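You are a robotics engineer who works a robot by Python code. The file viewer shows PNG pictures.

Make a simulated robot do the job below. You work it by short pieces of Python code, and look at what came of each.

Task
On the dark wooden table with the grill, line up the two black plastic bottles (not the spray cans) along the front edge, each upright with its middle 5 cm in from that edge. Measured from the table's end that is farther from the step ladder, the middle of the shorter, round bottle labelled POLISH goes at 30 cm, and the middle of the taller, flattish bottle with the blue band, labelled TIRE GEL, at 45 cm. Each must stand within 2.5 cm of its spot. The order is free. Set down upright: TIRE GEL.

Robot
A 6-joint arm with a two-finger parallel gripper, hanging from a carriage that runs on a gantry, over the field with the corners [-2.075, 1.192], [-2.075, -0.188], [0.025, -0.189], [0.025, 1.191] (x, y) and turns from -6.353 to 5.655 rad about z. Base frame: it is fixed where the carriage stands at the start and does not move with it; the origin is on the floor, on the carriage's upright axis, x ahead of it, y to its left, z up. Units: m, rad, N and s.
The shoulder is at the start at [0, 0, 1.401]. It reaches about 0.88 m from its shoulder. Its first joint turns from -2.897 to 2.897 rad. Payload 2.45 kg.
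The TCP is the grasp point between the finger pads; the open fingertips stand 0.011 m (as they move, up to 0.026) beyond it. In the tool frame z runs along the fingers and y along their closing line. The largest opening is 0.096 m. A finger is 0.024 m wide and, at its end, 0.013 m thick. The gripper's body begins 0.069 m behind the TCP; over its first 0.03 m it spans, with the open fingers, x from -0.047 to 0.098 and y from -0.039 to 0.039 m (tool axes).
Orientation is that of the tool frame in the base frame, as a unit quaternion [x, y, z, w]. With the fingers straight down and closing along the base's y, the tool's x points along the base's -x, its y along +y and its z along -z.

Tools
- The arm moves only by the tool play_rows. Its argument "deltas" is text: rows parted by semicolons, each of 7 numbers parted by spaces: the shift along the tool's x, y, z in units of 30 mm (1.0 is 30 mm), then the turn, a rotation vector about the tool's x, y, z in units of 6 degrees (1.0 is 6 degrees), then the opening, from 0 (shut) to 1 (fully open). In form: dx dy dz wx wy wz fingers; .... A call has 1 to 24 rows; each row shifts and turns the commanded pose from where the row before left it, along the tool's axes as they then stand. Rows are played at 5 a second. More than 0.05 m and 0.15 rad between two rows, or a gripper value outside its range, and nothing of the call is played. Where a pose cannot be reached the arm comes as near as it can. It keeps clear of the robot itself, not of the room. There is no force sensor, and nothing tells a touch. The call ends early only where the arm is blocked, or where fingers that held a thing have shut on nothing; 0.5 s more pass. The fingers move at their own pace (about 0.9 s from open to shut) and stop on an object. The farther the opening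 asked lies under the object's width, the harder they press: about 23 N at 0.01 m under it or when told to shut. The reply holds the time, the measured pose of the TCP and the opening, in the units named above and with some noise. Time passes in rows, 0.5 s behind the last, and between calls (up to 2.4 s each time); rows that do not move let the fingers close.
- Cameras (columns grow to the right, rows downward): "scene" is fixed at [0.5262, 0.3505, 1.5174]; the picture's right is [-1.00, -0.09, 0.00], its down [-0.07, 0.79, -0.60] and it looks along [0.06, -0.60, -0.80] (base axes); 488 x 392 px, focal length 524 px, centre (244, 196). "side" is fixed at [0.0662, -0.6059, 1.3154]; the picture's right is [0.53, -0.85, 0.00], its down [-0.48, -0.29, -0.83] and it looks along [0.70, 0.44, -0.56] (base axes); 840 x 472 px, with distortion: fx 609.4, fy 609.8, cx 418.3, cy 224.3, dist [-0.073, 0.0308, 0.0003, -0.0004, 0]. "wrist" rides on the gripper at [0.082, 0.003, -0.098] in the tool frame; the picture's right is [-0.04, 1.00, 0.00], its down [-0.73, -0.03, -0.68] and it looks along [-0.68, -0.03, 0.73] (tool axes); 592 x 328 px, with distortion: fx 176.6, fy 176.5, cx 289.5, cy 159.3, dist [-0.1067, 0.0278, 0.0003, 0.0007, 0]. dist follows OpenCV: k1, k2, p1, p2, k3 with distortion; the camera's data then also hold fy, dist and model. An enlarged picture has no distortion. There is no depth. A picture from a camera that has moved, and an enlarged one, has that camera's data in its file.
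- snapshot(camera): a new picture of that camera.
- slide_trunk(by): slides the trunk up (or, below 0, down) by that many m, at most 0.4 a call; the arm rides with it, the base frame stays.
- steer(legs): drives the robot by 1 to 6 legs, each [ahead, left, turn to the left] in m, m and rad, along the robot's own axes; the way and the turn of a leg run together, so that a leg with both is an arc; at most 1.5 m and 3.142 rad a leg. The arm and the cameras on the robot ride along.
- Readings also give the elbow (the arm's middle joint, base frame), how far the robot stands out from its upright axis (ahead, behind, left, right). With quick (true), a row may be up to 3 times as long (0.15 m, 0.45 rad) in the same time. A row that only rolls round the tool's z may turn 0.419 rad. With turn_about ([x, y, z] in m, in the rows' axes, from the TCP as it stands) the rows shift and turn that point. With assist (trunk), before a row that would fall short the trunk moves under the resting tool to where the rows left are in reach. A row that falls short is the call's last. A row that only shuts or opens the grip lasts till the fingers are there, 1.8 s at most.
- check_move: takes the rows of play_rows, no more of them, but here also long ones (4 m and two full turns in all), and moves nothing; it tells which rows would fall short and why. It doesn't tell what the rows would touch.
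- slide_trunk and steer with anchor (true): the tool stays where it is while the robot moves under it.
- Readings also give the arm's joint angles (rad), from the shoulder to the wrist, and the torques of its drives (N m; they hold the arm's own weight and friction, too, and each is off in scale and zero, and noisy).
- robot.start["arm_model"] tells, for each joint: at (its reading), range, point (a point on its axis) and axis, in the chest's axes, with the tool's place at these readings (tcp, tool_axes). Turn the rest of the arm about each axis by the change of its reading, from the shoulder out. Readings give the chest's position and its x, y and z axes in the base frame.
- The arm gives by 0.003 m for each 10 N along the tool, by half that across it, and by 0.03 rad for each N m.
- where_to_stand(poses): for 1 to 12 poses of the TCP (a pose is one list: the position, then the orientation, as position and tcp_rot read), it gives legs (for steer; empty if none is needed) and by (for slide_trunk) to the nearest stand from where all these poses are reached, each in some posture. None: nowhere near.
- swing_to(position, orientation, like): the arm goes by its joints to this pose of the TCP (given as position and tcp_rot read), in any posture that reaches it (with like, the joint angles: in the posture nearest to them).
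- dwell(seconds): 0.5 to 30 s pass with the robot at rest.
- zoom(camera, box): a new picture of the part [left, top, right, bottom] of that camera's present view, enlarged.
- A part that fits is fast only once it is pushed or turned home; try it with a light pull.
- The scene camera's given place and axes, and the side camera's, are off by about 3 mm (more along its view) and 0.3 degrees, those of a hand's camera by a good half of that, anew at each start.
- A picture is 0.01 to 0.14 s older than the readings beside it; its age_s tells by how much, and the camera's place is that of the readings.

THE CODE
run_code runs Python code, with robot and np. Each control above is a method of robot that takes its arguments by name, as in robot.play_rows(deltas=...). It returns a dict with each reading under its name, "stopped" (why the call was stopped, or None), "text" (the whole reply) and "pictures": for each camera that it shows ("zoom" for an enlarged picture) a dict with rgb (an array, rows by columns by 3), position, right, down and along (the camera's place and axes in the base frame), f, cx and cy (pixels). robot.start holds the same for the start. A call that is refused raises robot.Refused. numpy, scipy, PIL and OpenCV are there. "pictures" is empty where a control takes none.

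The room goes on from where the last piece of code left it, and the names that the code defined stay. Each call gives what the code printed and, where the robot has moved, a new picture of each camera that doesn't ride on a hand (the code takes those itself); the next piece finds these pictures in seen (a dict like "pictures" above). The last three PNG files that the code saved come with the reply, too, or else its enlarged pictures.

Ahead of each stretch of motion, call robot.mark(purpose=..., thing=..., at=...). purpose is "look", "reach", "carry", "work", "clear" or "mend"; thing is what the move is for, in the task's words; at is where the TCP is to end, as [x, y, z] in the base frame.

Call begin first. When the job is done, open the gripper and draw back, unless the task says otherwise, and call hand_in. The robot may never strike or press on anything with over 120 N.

Request:
begin()

```text
The code runs in /workdir/runs/start0.
time_s: 0.0
position: [0.284, -0.3587, 0.9514]
tcp_rot: [0.0, 1.0, 0.0, 0.0]
gripper_width: 0.0961
joint angles: [0.901, 0.379, 0.0, 1.604, 0.0, -1.983, -0.901]
joint torques: [-1.6, 13.16, 1.42, 6.76, -0.08, -0.04, -0.11]
elbow: [0.1, -0.1276, 1.0836]
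trunk travel left (down, up): [-0.355, 0.247]
robot x, y, heading: [-0.0007, -0.0, -0.001]
stands out: [0.337, 0.097, 0.114, 0.429]
chest position: [0.0, -0.0004, 1.4005]
chest axes: [[1.0, 0.0, 0.0], [0.0, 1.0, 0.0], [0.0, 0.0, 1.0]]
at 0 s; pictures: scene, side
```

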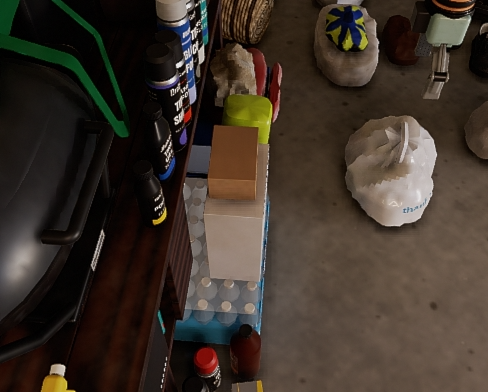

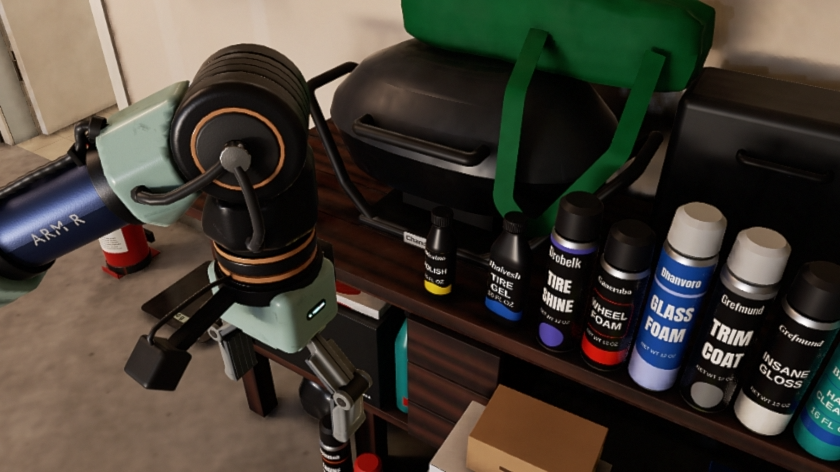

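```python
import numpy as np, cv2
from PIL import Image
print({k:v for k,v in robot.start.items() if k not in('pictures','text')})
for k,p in robot.start['pictures'].items():
    print(k,{a:b for a,b in p.items() if a!='rgb'})
w=robot.snapshot(camera='wrist')
p=w['pictures']['wrist'];print({a:b for a,b in p.items() if a!='rgb'})
def save(p,n,s=1):
    im=Image.fromarray(np.array(p['rgb']).astype(np.uint8))
    if s!=1: im=im.resize((int(im.width*s),int(im.height*s)),Image.LANCZOS)
    im.save(n)
save(p,'w.png',2)
save(robot.start['pictures']['scene'],'sc.png',2.5)
save(robot.start['pictures']['side'],'si.png',2)
```

```text
{'stopped': None, 'time_s': 0.0, 'position': [0.284, -0.3587, 0.9514], 'tcp_rot': [0.0, 1.0, 0.0, 0.0], 'gripper_width': 0.0961, 'joint angles': [0.901, 0.379, 0.0, 1.604, 0.0, -1.983, -0.901], 'joint torques': [-1.6, 13.16, 1.42, 6.76, -0.08, -0.04, -0.11], 'elbow': [0.1, -0.1276, 1.0836], 'trunk travel left (down, up)': [-0.355, 0.247], 'robot x, y, heading': [-0.0007, -0.0, -0.001], 'stands out': [0.337, 0.097, 0.114, 0.429], 'chest position': [0.0, -0.0004, 1.4005], 'chest axes': [[1.0, 0.0, 0.0], [0.0, 1.0, 0.0], [0.0, 0.0, 1.0]], 'arm_model': {'at': [0.90129, 0.37804, 0.0, 1.60413, -0.00017, -1.98217, -0.90129], 'range': [[-2.86234, 2.86234], [-1.15192, 2.16421], [0.0, 0.0], [0.03491, 2.56563], [-2.86234, 2.86234], [-2.00713, 0.95993], [-3.00197, 3.00197]], 'point': [[0.0, 0.0, 0.1009], [0.0, 0.0, 0.0], [0.0243, -0.0307, -0.0987], [0.1021, -0.129, -0.3155], [0.1665, -0.2104, -0.31], [0.2841, -0.359, -0.2274], [0.2841, -0.359, -0.2974]], 'axis': [[0.0, 0.0, -1.0], [-0.7842, -0.6205, 0.0], [0.0, 0.0, 0.0], [-0.7842, -0.6205, 0.0], [0.5688, -0.7187, 0.3999], [-0.7842, -0.6205, 0.0001], [-0.0001, 0.0, -1.0]], 'slides': [False, False, False, False,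 False, False, False], 'tcp': [0.284, -0.359, -0.449], 'tool_axes': [[-1.0, 0.0001, 0.0001], [0.0001, 1.0, 0.0], [-0.0001, 0.0, -1.0]]}}
scene {'position': array([0.5262, 0.3505, 1.5174]), 'right': array([-0.9959, -0.0909,  0.    ]), 'down': array([-0.0724,  0.793 , -0.605 ]), 'along': array([ 0.055 , -0.6025, -0.7962]), 'f': 523.8, 'cx': 244.0, 'cy': 196.0, 'age_s': 0.075}
wrist {'position': array([ 0.2009, -0.3557,  1.0508]), 'right': array([0.0404, 0.9992, 0.0016]), 'down': array([ 0.7333, -0.0307,  0.6791]), 'along': array([ 0.6787, -0.0262, -0.734 ]), 'f': 176.6, 'cx': 289.5, 'cy': 159.3, 'fy': 176.5, 'dist': array([-0.1067,  0.0278,  0.0003,  0.0007,  0.    ]), 'model': 'radial', 'age_s': 0.04}
side {'position': array([ 0.0662, -0.6059,  1.3154]), 'right': array([ 0.5263, -0.8503,  0.    ]), 'down': array([-0.4756, -0.2944, -0.8289]), 'along': array([ 0.7048,  0.4363, -0.5593]), 'f': 609.4, 'cx': 418.3, 'cy': 224.3, 'fy': 609.8, 'dist': array([-0.073 ,  0.0308,  0.0003, -0.0004,  0.    ]), 'model': 'radial', 'age_s': 0.075}
{'position': array([ 0.2009, -0.3557,  1.0508]), 'right': array([0.0404, 0.9992, 0.0016]), 'down': array([ 0.7333, -0.0307,  0.6791]), 'along': array([ 0.6787, -0.0262, -0.734 ]), 'f': 176.6, 'cx': 289.5, 'cy': 159.3, 'fy': 176.5, 'dist': array([-0.1067,  0.0278,  0.0003,  0.0007,  0.    ]), 'model': 'radial', 'age_s': 0.04}
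at 0 s; pictures: w.png, sc.png, si.png
```

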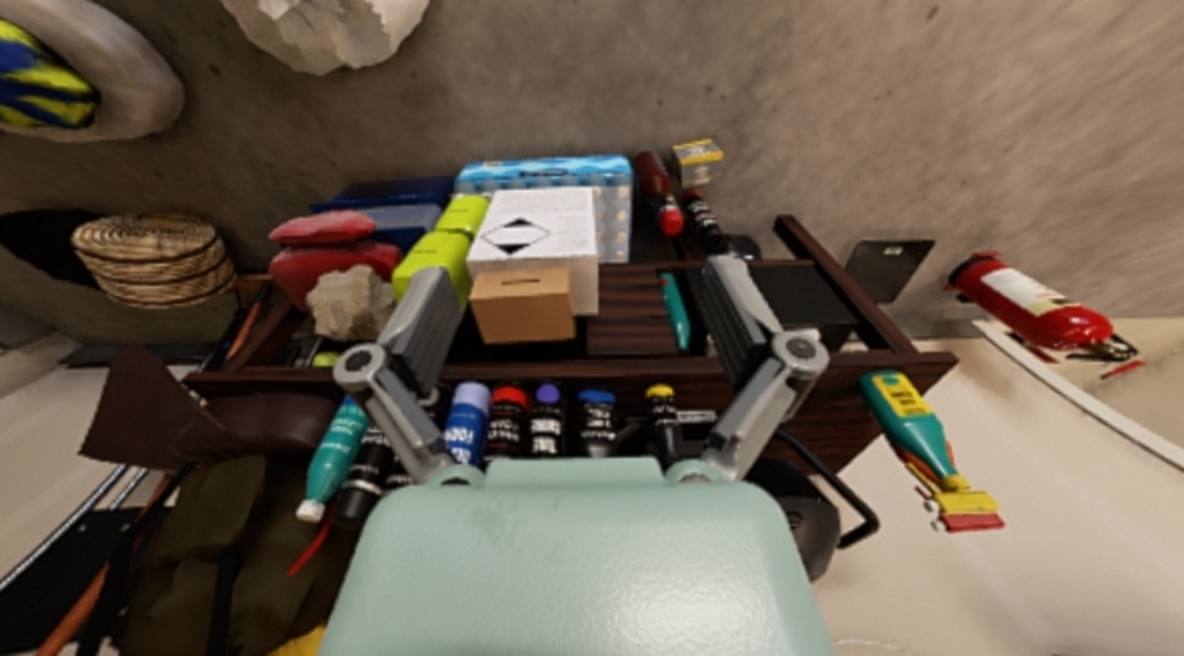

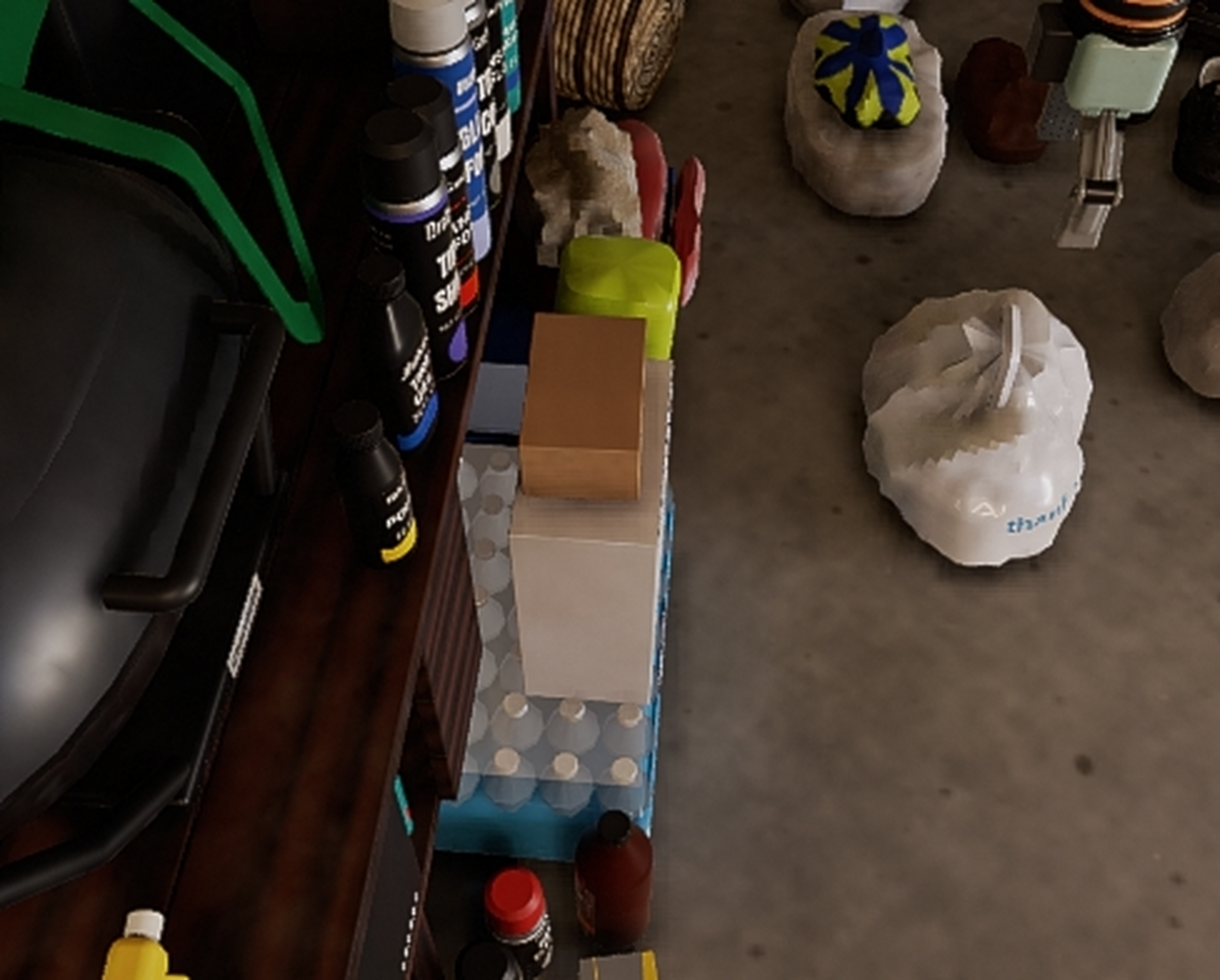

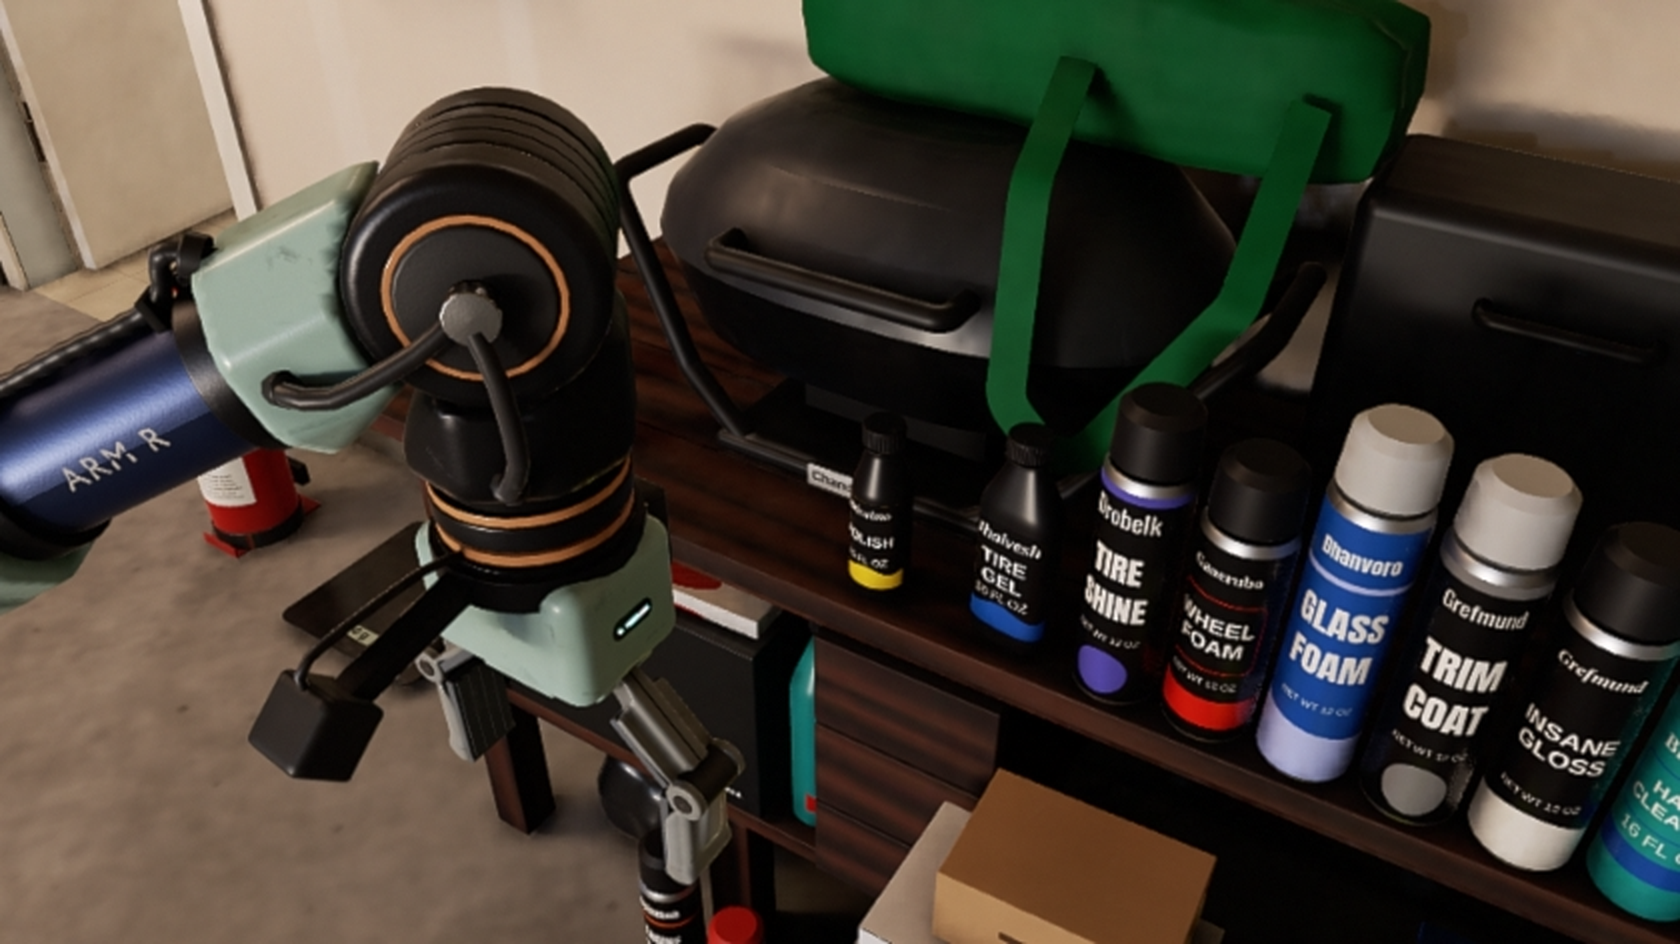

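```python
Z={}
def zoom(cam,box,name,rot=False,gain=None):
    r=robot.zoom(camera=cam,box=box); p=r['pictures']['zoom']; Z[name]=p
    a=np.array(p['rgb']).astype(np.uint8)
    if gain: a=(255*(a/255.)**gain).astype(np.uint8)
    Image.fromarray(a).save(name+'.png')
    print(name,a.shape,{k:v for k,v in p.items() if k!='rgb'})
    return p
zoom('wrist',[0,150,200,328],'wl',gain=0.7)
zoom('wrist',[380,140,540,280],'wr',gain=0.7)
zoom('wrist',[250,160,380,240],'wm',gain=0.7)
```

```text
wl (328, 592, 3) {'position': array([ 0.2009, -0.3557,  1.0508]), 'right': array([0.0404, 0.9992, 0.0016]), 'down': array([ 0.7333, -0.0307,  0.6791]), 'along': array([ 0.6787, -0.0262, -0.734 ]), 'f': 294.1, 'cx': 631.2, 'cy': 17.3, 'age_s': 0.04}
wr (328, 592, 3) {'position': array([ 0.2009, -0.3557,  1.0508]), 'right': array([0.0404, 0.9992, 0.0016]), 'down': array([ 0.7333, -0.0307,  0.6791]), 'along': array([ 0.6787, -0.0262, -0.734 ]), 'f': 373.0, 'cx': -93.3, 'cy': 45.2, 'age_s': 0.04}
wm (328, 592, 3) {'position': array([ 0.2009, -0.3557,  1.0508]), 'right': array([0.0404, 0.9992, 0.0016]), 'down': array([ 0.7333, -0.0307,  0.6791]), 'along': array([ 0.6787, -0.0262, -0.734 ]), 'f': 690.3, 'cx': 190.1, 'cy': -2.8, 'age_s': 0.04}
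at 0 s; pictures: wl.png, wr.png, wm.png
```

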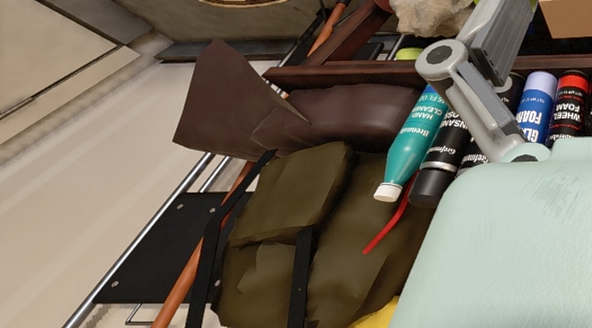

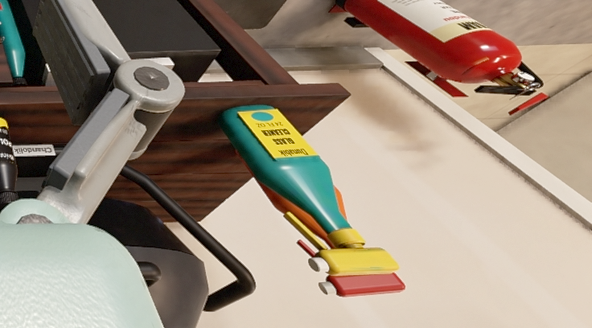

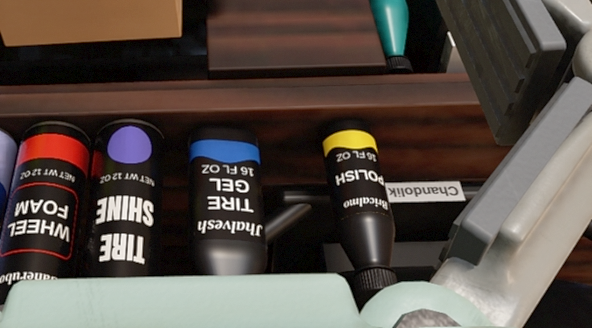

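```python
zoom('side',[390,190,610,340],'s1',gain=0.55)
zoom('scene',[110,90,230,240],'c1',gain=0.5)
zoom('scene',[0,220,220,392],'c2',gain=0.5)
for n in ['c1','c2']:
    im=Image.open(n+'.png'); im.resize((im.width*2,im.height*2),Image.LANCZOS).save(n+'.png')
im=Image.open('s1.png'); im.resize((im.width*2,im.height*2),Image.LANCZOS).save('s1.png')
```

```text
s1 (475, 840, 3) {'position': array([ 0.0662, -0.6059,  1.3154]), 'right': array([ 0.5263, -0.8503,  0.    ]), 'down': array([-0.4756, -0.2944, -0.8289]), 'along': array([ 0.7048,  0.4363, -0.5593]), 'f': 1910.8, 'cx': 160.8, 'cy': 108.3, 'age_s': 0.075}
c1 (392, 488, 3) {'position': array([0.5262, 0.3505, 1.5174]), 'right': array([-0.9959, -0.0909,  0.    ]), 'down': array([-0.0724,  0.793 , -0.605 ]), 'along': array([ 0.055 , -0.6025, -0.7962]), 'f': 1368.9, 'cx': 437.4, 'cy': 277.0, 'age_s': 0.075}
c2 (392, 488, 3) {'position': array([0.5262, 0.3505, 1.5174]), 'right': array([-0.9959, -0.0909,  0.    ]), 'down': array([-0.0724,  0.793 , -0.605 ]), 'along': array([ 0.055 , -0.6025, -0.7962]), 'f': 1161.9, 'cx': 541.2, 'cy': -42.8, 'age_s': 0.075}
at 0 s; pictures: c1.png, c2.png, s1.png
```

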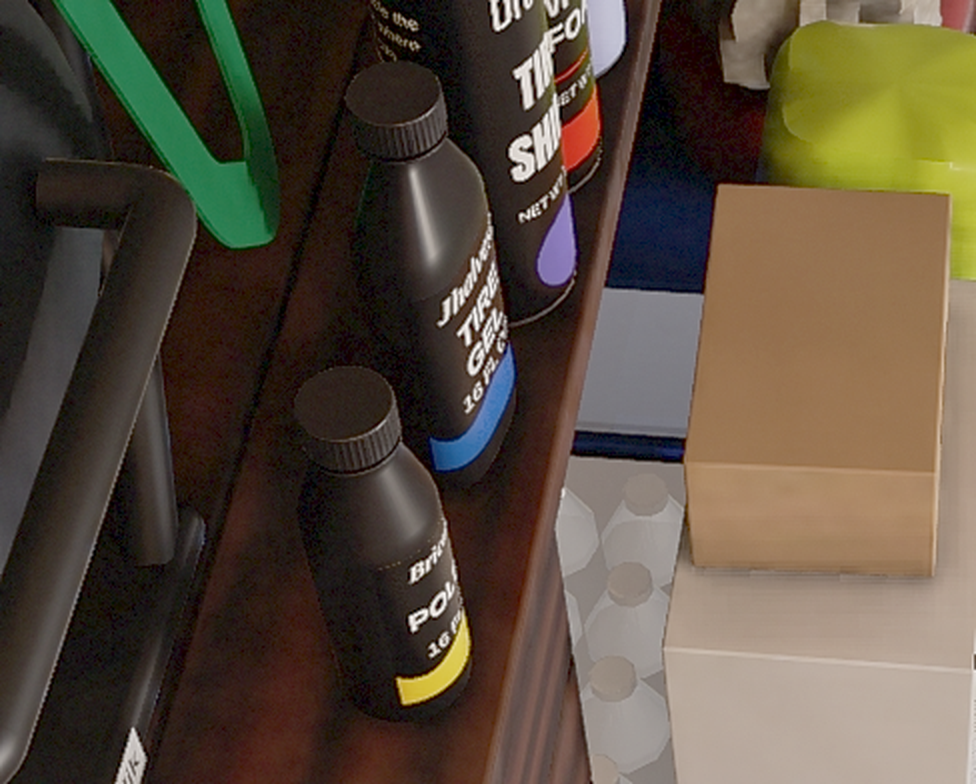

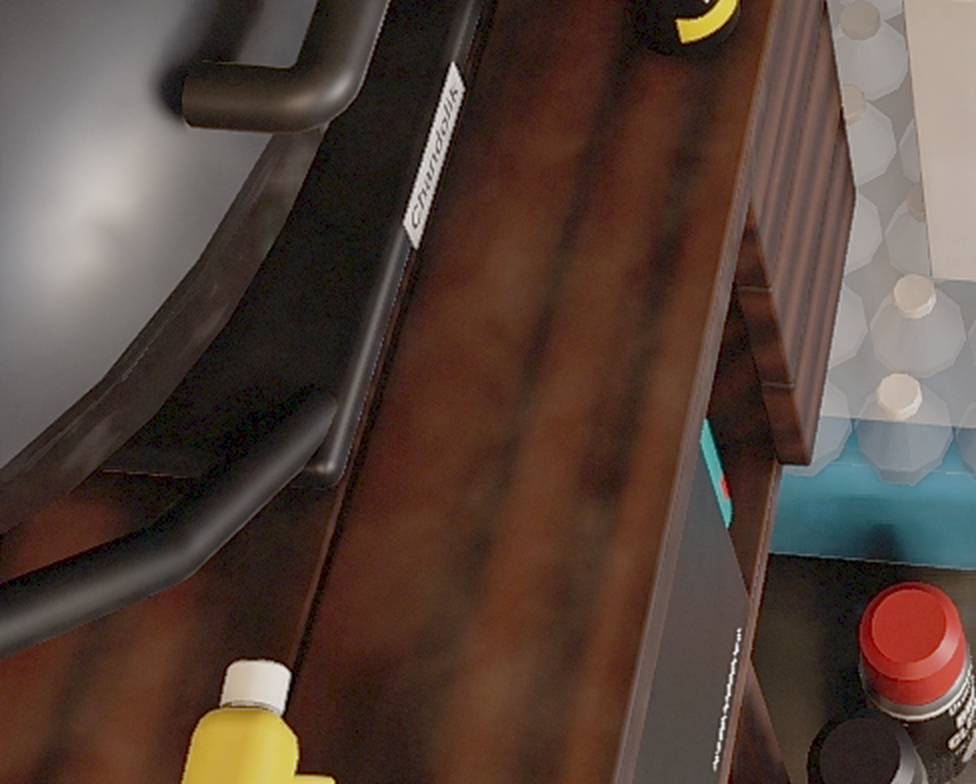

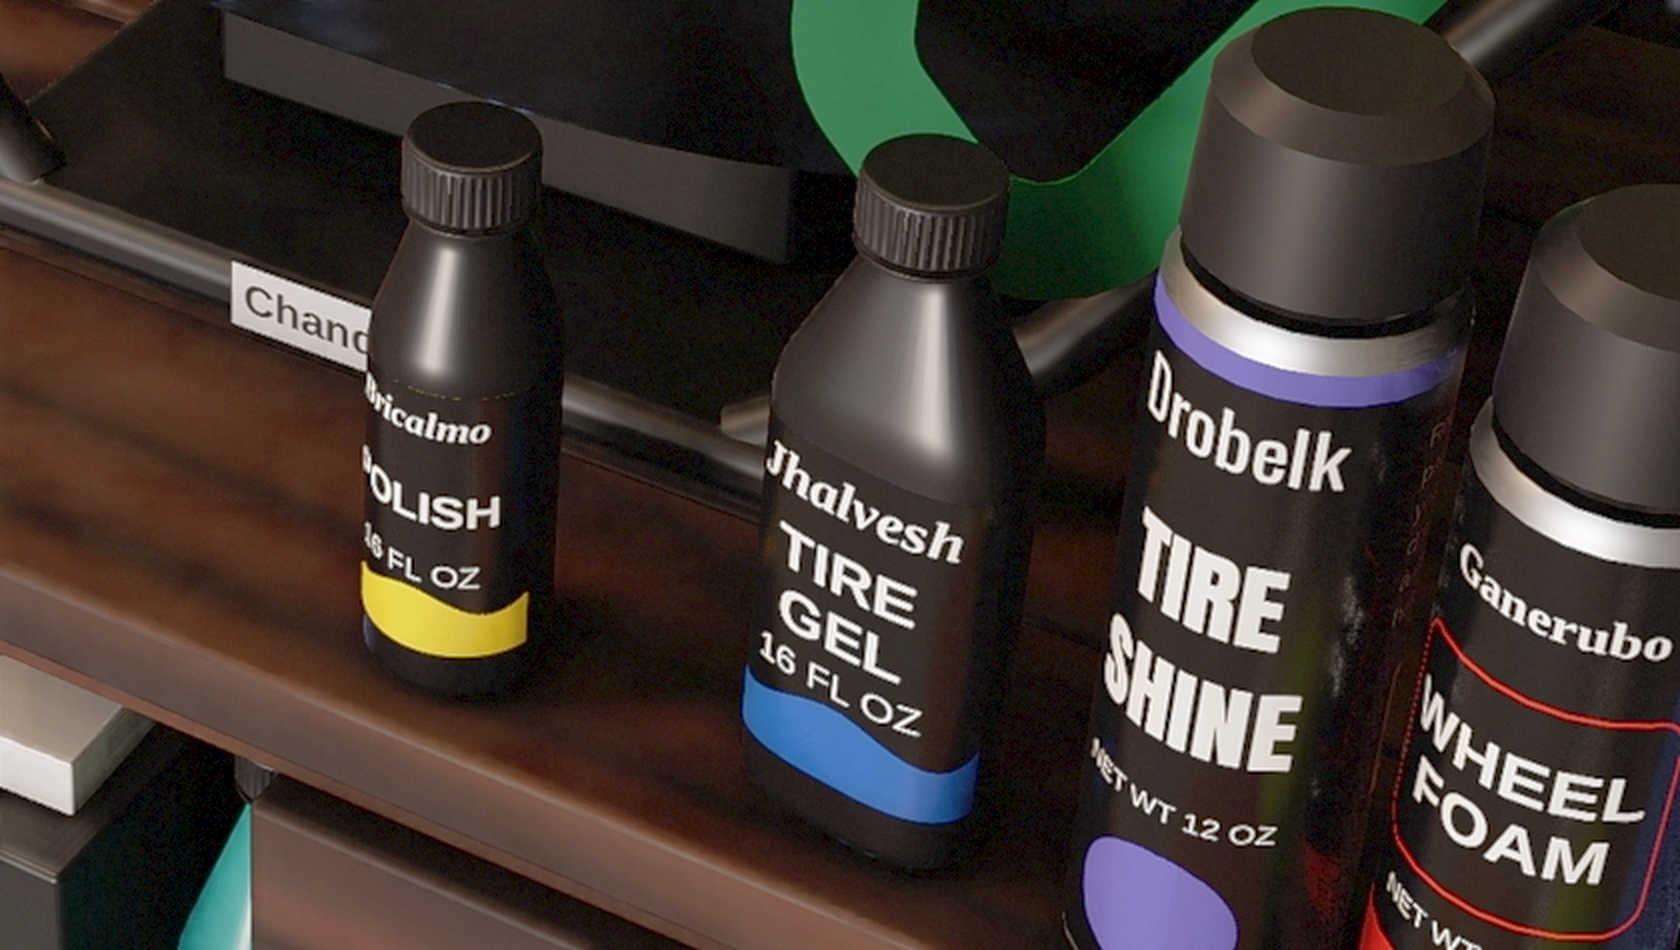

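```python
def ray(p,u,v):
    if 'dist' in p:
        K=np.array([[p['f'],0,p['cx']],[0,p['fy'],p['cy']],[0,0,1]])
        x,y=cv2.undistortPointsIter(np.array([[[u,v]]],float),K,np.array(p['dist']),None,None,(3,100,1e-9))[0,0]
    else: x,y=(u-p['cx'])/p['f'],(v-p['cy'])/p['f']
    d=x*np.array(p['right'])+y*np.array(p['down'])+np.array(p['along'])
    return np.array(p['position']),d/np.linalg.norm(d)
def tri(*rs):
    A=np.zeros((3,3));b=np.zeros(3)
    for o,d in rs:
        M=np.eye(3)-np.outer(d,d);A+=M;b+=M@o
    X=np.linalg.solve(A,b)
    return X.round(4),[round(float(np.linalg.norm(np.cross(X-o,d))),4) for o,d in rs]
def onz(r,z):
    o,d=r;return (o+d*(z-o[2])/d[2]).round(4)
def proj(p,X):
    v=np.array(X)-p['position'];x,y=v@p['right']/(v@p['along']),v@p['down']/(v@p['along'])
    if 'dist' in p:
        k1,k2,p1,p2,k3=p['dist'];r2=x*x+y*y;s=1+k1*r2+k2*r2*r2
        x,y=x*s+2*p1*x*y+p2*(r2+2*x*x),y*s+p1*(r2+2*y*y)+2*p2*x*y
        return np.array([p['cx']+p['f']*x,p['cy']+p['fy']*y])
    return np.array([p['cx']+p['f']*x,p['cy']+p['f']*y])
R2=lambda n,u,v: ray(Z[n],u/2,v/2)
print('polish cap',tri(R2('s1',472,136),R2('c1',346,403)))
print('gel cap',tri(R2('s1',934,173),R2('c1',394,94)))
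print('label TL',tri(R2('s1',233,262),R2('c2',403,220),ray(Z['wm'],465,201)))
print('label BL',tri(R2('s1',233,320),R2('c2',416,248),ray(Z['wm'],460,181)))
# table edge top
for z in [0.72,0.74,0.75,0.76,0.78]:
    print(z,[onz(R2('s1',*q),z) for q in [(0,565),(880,940)]],[onz(R2('c2',*q),z) for q in [(770,0),(612,784)]], onz(ray(Z['wr'],351,95),z),onz(ray(Z['wr'],200,222),z),onz(ray(Z['wl'],280,86),z))
```

```text
polish cap (array([ 0.7548, -0.2264,  0.8127]), [0.0042, 0.0042])
gel cap (array([ 0.7579, -0.3448,  0.8417]), [0.0045, 0.0045])
label TL (array([ 0.8447, -0.0988,  0.6755]), [0.0054, 0.0056, 0.0013])
label BL (array([ 0.8443, -0.098 ,  0.6533]), [0.0045, 0.0055, 0.0018])
0.72 [array([ 0.645 , -0.1548,  0.72  ]), array([ 0.6412, -0.3928,  0.72  ])] [array([ 0.7076, -0.1961,  0.72  ]), array([0.7052, 0.1264, 0.72  ])] [0.6262 0.2425 0.72  ] [1.0528 0.2441 0.72  ] [ 0.6603 -1.0586  0.72  ]
0.74 [array([ 0.6255, -0.1699,  0.74  ]), array([ 0.6219, -0.4   ,  0.74  ])] [array([ 0.7031, -0.1824,  0.74  ]), array([0.7007, 0.1321, 0.74  ])] [0.6005 0.2063 0.74  ] [1.0013 0.2078 0.74  ] [ 0.6326 -1.0161  0.74  ]
0.75 [array([ 0.6158, -0.1775,  0.75  ]), array([ 0.6122, -0.4035,  0.75  ])] [array([ 0.7008, -0.1755,  0.75  ]), array([0.6984, 0.1349, 0.75  ])] [0.5877 0.1882 0.75  ] [0.9755 0.1897 0.75  ] [ 0.6187 -0.9948  0.75  ]
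0.76 [array([ 0.6061, -0.1851,  0.76  ]), array([ 0.6026, -0.4071,  0.76  ])] [array([ 0.6985, -0.1687,  0.76  ]), array([0.6962, 0.1377, 0.76  ])] [0.5748 0.1702 0.76  ] [0.9498 0.1716 0.76  ] [ 0.6048 -0.9736  0.76  ]
0.78 [array([ 0.5867, -0.2002,  0.78  ]), array([ 0.5833, -0.4143,  0.78  ])] [array([ 0.694, -0.155,  0.78 ]), array([0.6917, 0.1433, 0.78  ])] [0.5491 0.134  0.78  ] [0.8983 0.1353 0.78  ] [ 0.577  -0.9311  0.78  ]
at 0 s; pictures: none, as the robot has not moved
```

```python
S=robot.start['pictures']
print(proj(S['side'],[0.727,0.387,0.64]),proj(S['side'],[1.2,0.387,0.64]),proj(S['scene'],[0.727,0.387,0.64]))
def z2(cam,box,n,gain=0.6):
    r=robot.zoom(camera=cam,box=box); p=r['pictures']['zoom']; Z[n]=p
    a=(255*(np.array(p['rgb'])/255.)**gain).astype(np.uint8)
    im=Image.fromarray(a); im.resize((im.width*2,im.height*2),Image.LANCZOS).save(n+'.png')
z2('side',[130,90,370,260],'s2')
z2('side',[420,340,660,472],'s3')
z2('wrist',[220,85,360,190],'w3')
```

```text
[183.67733261 202.22566602] [324.9394447  121.78301563] [ 89.14294119 611.32476034]
at 0 s; pictures: s2.png, s3.png, w3.png
```

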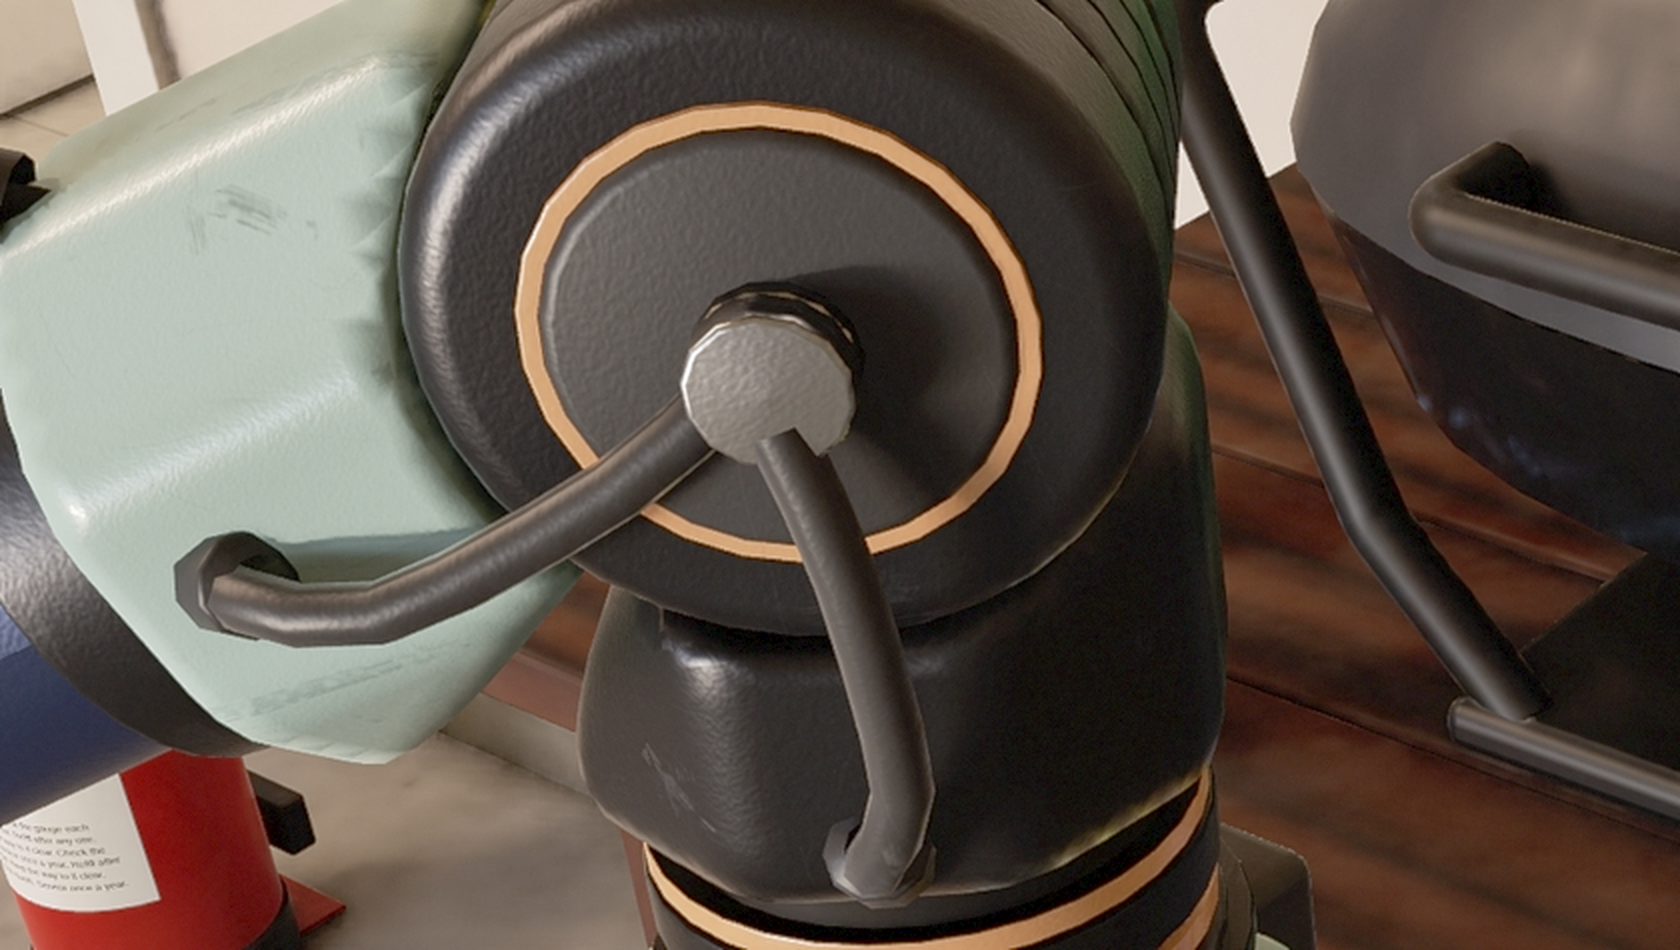

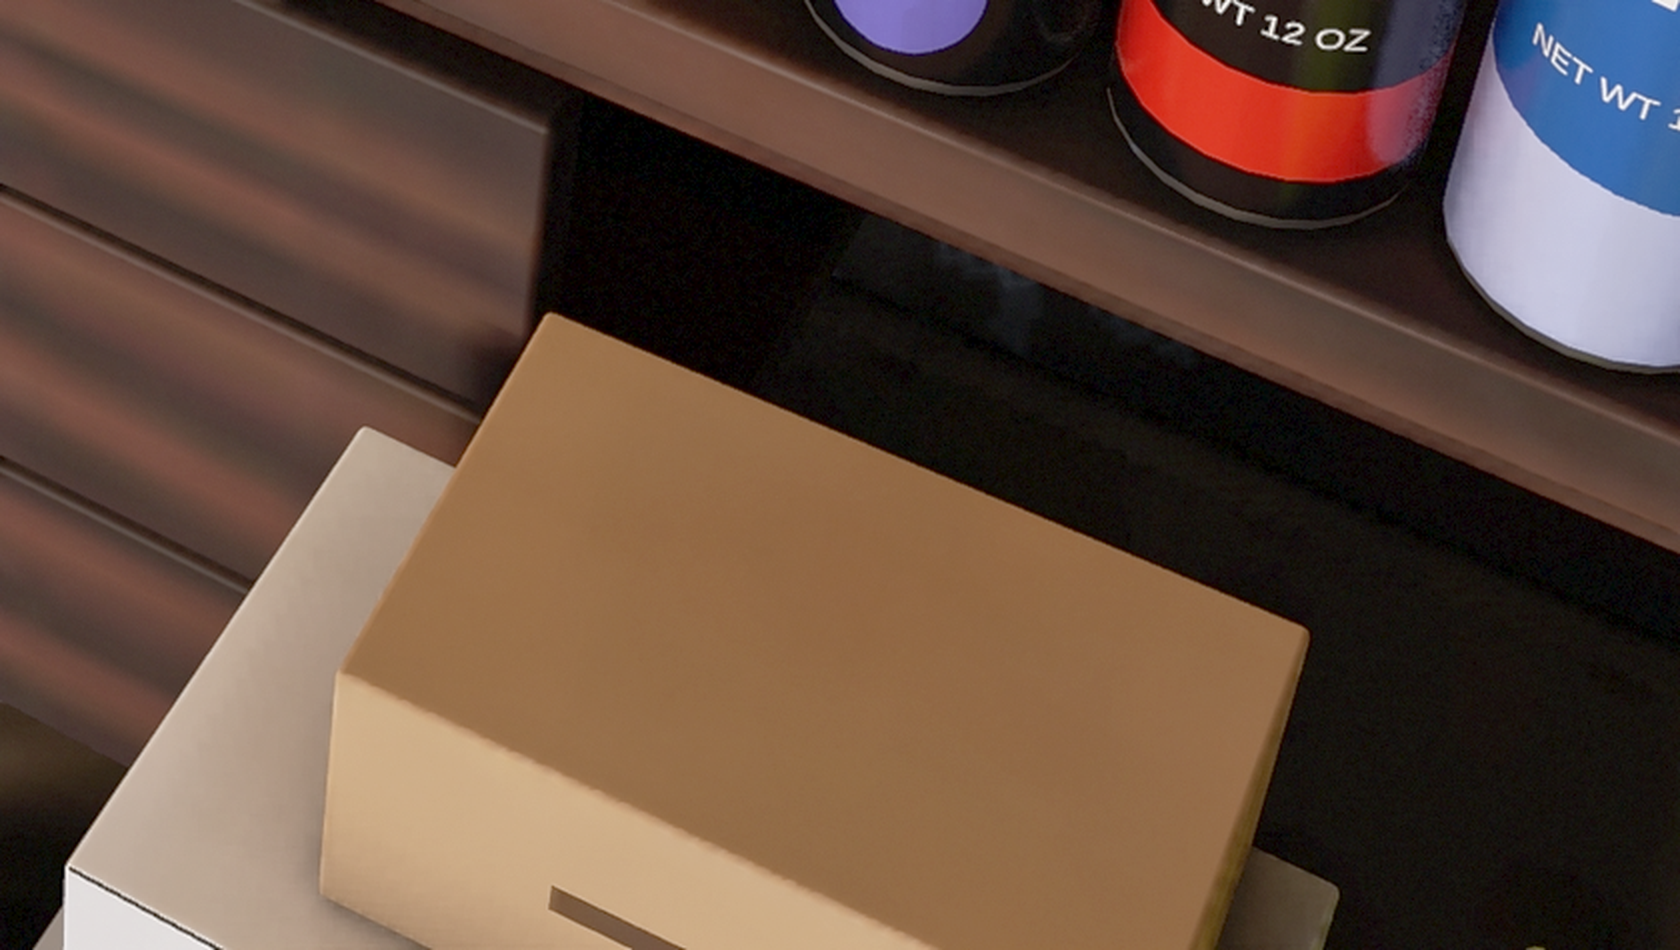

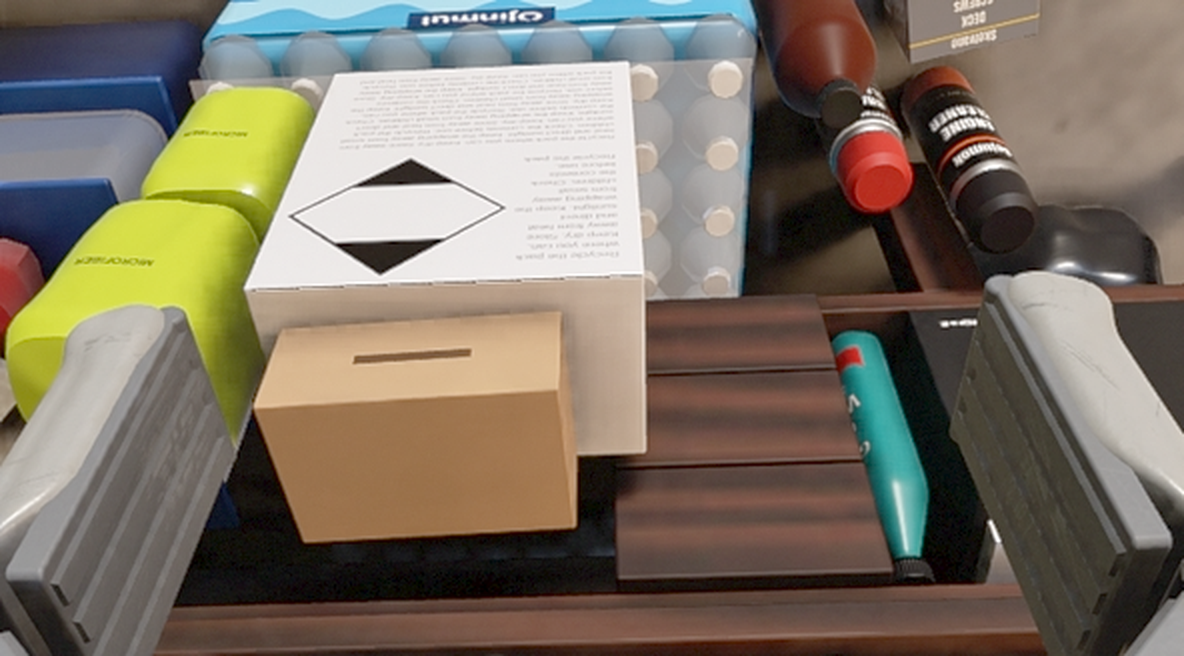

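```python
from scipy.optimize import least_squares
from scipy.spatial.transform import Rotation as Rot
camof=lambda n:{'s':0,'c':1,'w':2}[n[0]]
h=lambda n,u,v:(n,u/2-0.25,v/2-0.25)
obs={
'pcap':[h('s1',472,136),h('c1',346,403)],
'gcap':[h('s1',934,173),h('c1',394,94)],
'lTL':[h('s1',233,262),h('c2',403,220),('wm',465,201)],
'lBL':[h('s1',233,320),h('c2',416,248),('wm',460,181)],
'b1':[h('s3',549,311),h('c1',685,462),h('w3',577,527)],
'b2':[h('s3',1310,629),h('c1',718,184),h('w3',303,543)],
'b3':[h('s3',339,670),h('c1',938,473),h('w3',559,390)],
'b4':[h('c1',951,195),h('w3',255,408)],
'w1':[h('s3',364,426),h('c1',665,648),h('w3',647,453)],
'w2':[h('s3',66,866),h('w3',644,275)],
'gf':[h('s2',1455,705),h('c2',330,476)],
}
# points on table front top edge (x=xe+k*y), and on far end
edge=[h('s1',0,565),h('s1',880,940),h('c2',770,0),h('c2',612,784),h('s3',1000,155),h('s3',1680,450),('wm',0,112),('wm',470,104)]
end=[('wr',351,95),('wr',200,222),('wr',305,134),h('s2',1180,229),h('s2',1290,166)]
def corr(p,c):
    Rm=Rot.from_rotvec(c[3:]).as_matrix();q=dict(p)
    q['position']=p['position']+c[:3]
    for k in('right','down','along'):q[k]=Rm@p[k]
    return q
def solve():
    names=[n for n in obs if n!='gf']
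    X0=np.concatenate([np.zeros(18),[0.727,0,0.64,0.387]]+[tri(*[ray(Z[a],u,v) for a,u,v in obs[n]])[0] for n in names])
    def res(x):
        C=x[:18].reshape(3,6);xe,k,zt,ye=x[18:22];P=x[22:].reshape(-1,3);r=[]
        for i,s in enumerate([1,1,.55]): r+=list(C[i,:3]/(.0035*s))+list(C[i,3:]/(.0045*s))
        for n,X in zip(names,P):
            for a,u,v in obs[n]:
                r+=list((proj(corr(Z[a],C[camof(a)]),X)-[u,v])/1.0)
        for a,u,v in edge:
            o,d=ray(corr(Z[a],C[camof(a)]),u,v);X=o+d*(zt-o[2])/d[2];r.append((X[0]-xe-k*X[1])/.002)
        for a,u,v in end:
            o,d=ray(corr(Z[a],C[camof(a)]),u,v);X=o+d*(zt-o[2])/d[2];r.append((X[1]-ye+k*(X[0]-xe))/.004)
        return np.array(r)
    s=least_squares(res,X0,x_scale=0.001);x=s.x
    np.set_printoptions(suppress=True,precision=4)
    print(s.cost,x[:18].reshape(3,6),x[18:22],np.sqrt(np.diag(np.linalg.inv(s.jac.T@s.jac)))[18:28]);print(s.fun.round(1))
    for n,X in zip(names,x[22:].reshape(-1,3)):print(n,X)
    return x
sol=solve();C=sol[:18].reshape(3,6)
```

```text
7.978534882397492 [[ 0.0013  0.0002  0.0007 -0.0034 -0.0014 -0.0023]
 [-0.0006  0.0012 -0.0015  0.0022  0.0033 -0.0008]
 [-0.0002 -0.0004  0.0002 -0.0005  0.0002  0.0004]] [0.7191 0.0049 0.6468 0.3765] [0.0037 0.0041 0.0039 0.0064 0.0033 0.0022 0.0028 0.0035 0.0022 0.0027]
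[ 0.4  0.1  0.2 -0.8 -0.3 -0.5 -0.2  0.3 -0.4  0.5  0.7 -0.2 -0.1 -0.2
  0.1 -0.2  0.1  0.2 -0.3  0.2 -0.3 -0.4  0.1 -0.1  0.1  0.1  0.6 -0.5
  0.6  0.5  0.3 -0.4 -0.1  0.4 -0.   0.2 -0.1  0.8  0.  -0.1  0.3  0.5
 -0.6  0.3  0.3 -0.2  0.4  0.   0.8 -0.5 -0.3  0.1 -0.4 -0.3 -0.3 -0.1
 -0.1 -0.3  0.2 -0.3 -0.3 -0.  -0.4 -0.2 -0.7 -0.2  0.  -0.  -0.  -0.
  0.5 -0.9  1.  -1.   1.1 -0.4 -1.1  0.9 -0.6  0.5 -0.2 -0.   0.3]
pcap [ 0.7551 -0.2272  0.8103]
gcap [ 0.7579 -0.3457  0.8394]
lTL [ 0.8452 -0.0991  0.6735]
lBL [ 0.845  -0.0984  0.6516]
b1 [ 0.6715 -0.3829  0.5958]
b2 [ 0.6783 -0.552   0.5951]
b3 [ 0.5629 -0.3871  0.5967]
b4 [ 0.5693 -0.555   0.5955]
w1 [ 0.679  -0.3373  0.5209]
w2 [ 0.5399 -0.3377  0.5216]
at 0 s; pictures: none, as the robot has not moved
```

```python
Sc=corr(S['scene'],C[1]);Si=corr(S['side'],C[0])
RC=lambda n,u,v: ray(corr(Z[n],C[camof(n)]),u/2-.25,v/2-.25)
print('handle +y',tri(ray(Si,717/2,256/2),ray(Sc,182/2.5,592/2.5)))
print('handle -y',tri(ray(Si,942/2,319/2),ray(Sc,268/2.5,322/2.5)))
print('shine top',tri(RC('s1',1358,60),ray(Sc,395/2.5,127/2.5)))
print('strap low',tri(RC('s1',1050,298),RC('c1',250,245)))
print('nozzle',tri(RC('c2',257,682),ray(corr(Z['wr'],C[2]),318,265)))
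def atx(r,c):
    # closest point of ray to vertical axis through c
    o,d=r;t=((np.array(c[:2])-o[:2])@d[:2])/(d[:2]@d[:2]);X=o+t*d
    return round(np.linalg.norm(X[:2]-c[:2]),4),round(X[2],4)
pc=np.array([0.7551,-0.2272,0.8103]);gc=np.array([0.7579,-0.3457,0.8394])
for q in [(402,140),(542,140),(402,200),(541,203),(368,345),(565,330),(362,620),(552,630)]: print('P',q,atx(RC('s1',*q),pc))
for q in [(859,172),(1010,178),(853,235),(1002,245),(775,380),(1045,400)]: print('G',q,atx(RC('s1',*q),gc))
def ori(tilt,yaw):
    return Rot.from_euler('z',yaw,degrees=True)*Rot.from_euler('y',-tilt,degrees=True)*Rot.from_quat([0,1,0,0])
print(ori(55,0).as_matrix())
for t in (45,55,60):
    poses=[list(p)+list(ori(t,y).as_quat()) for p,y in [([.75,-.227,.74],0),([.765,.077,.74],0),([.75,-.346,.835],-10),([.765,-.073,.835],-10)]]
    print(t,robot.where_to_stand(poses=poses)['text'])
```

```text
handle +y (array([ 0.8071, -0.0331,  0.8797]), [0.002, 0.002])
handle -y (array([ 0.8081, -0.2455,  0.8815]), [0.0003, 0.0003])
shine top (array([ 0.7561, -0.4357,  0.8998]), [0.0002, 0.0002])
strap low (array([ 0.829 , -0.3492,  0.7585]), [0.0057, 0.0057])
nozzle (array([0.7647, 0.1596, 0.889 ]), [0.0007, 0.0007])
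P (402, 140) (np.float64(0.0169), np.float64(0.809))
P (542, 140) (np.float64(0.0172), np.float64(0.8102))
P (402, 200) (np.float64(0.0167), np.float64(0.7913))
P (541, 203) (np.float64(0.0176), np.float64(0.7917))
P (368, 345) (np.float64(0.0246), np.float64(0.7471))
P (565, 330) (np.float64(0.025), np.float64(0.7537))
P (362, 620) (np.float64(0.0253), np.float64(0.6565))
P (552, 630) (np.float64(0.0254), np.float64(0.6554))
G (859, 172) (np.float64(0.0169), np.float64(0.8378))
G (1010, 178) (np.float64(0.0169), np.float64(0.8405))
G (853, 235) (np.float64(0.0168), np.float64(0.8204))
G (1002, 245) (np.float64(0.017), np.float64(0.8222))
G (775, 380) (np.float64(0.0317), np.float64(0.7775))
G (1045, 400) (np.float64(0.0313), np.float64(0.7807))
[[-0.5736  0.      0.8192]
 [ 0.      1.      0.    ]
 [-0.8192  0.     -0.5736]]
45 legs: None
by: None
55 legs: [[0.0246, -0.0749, 0.0]]
by: -0.3
60 legs: [[0.0246, -0.0749, 0.0]]
by: -0.3
at 0 s; pictures: scene, side
```

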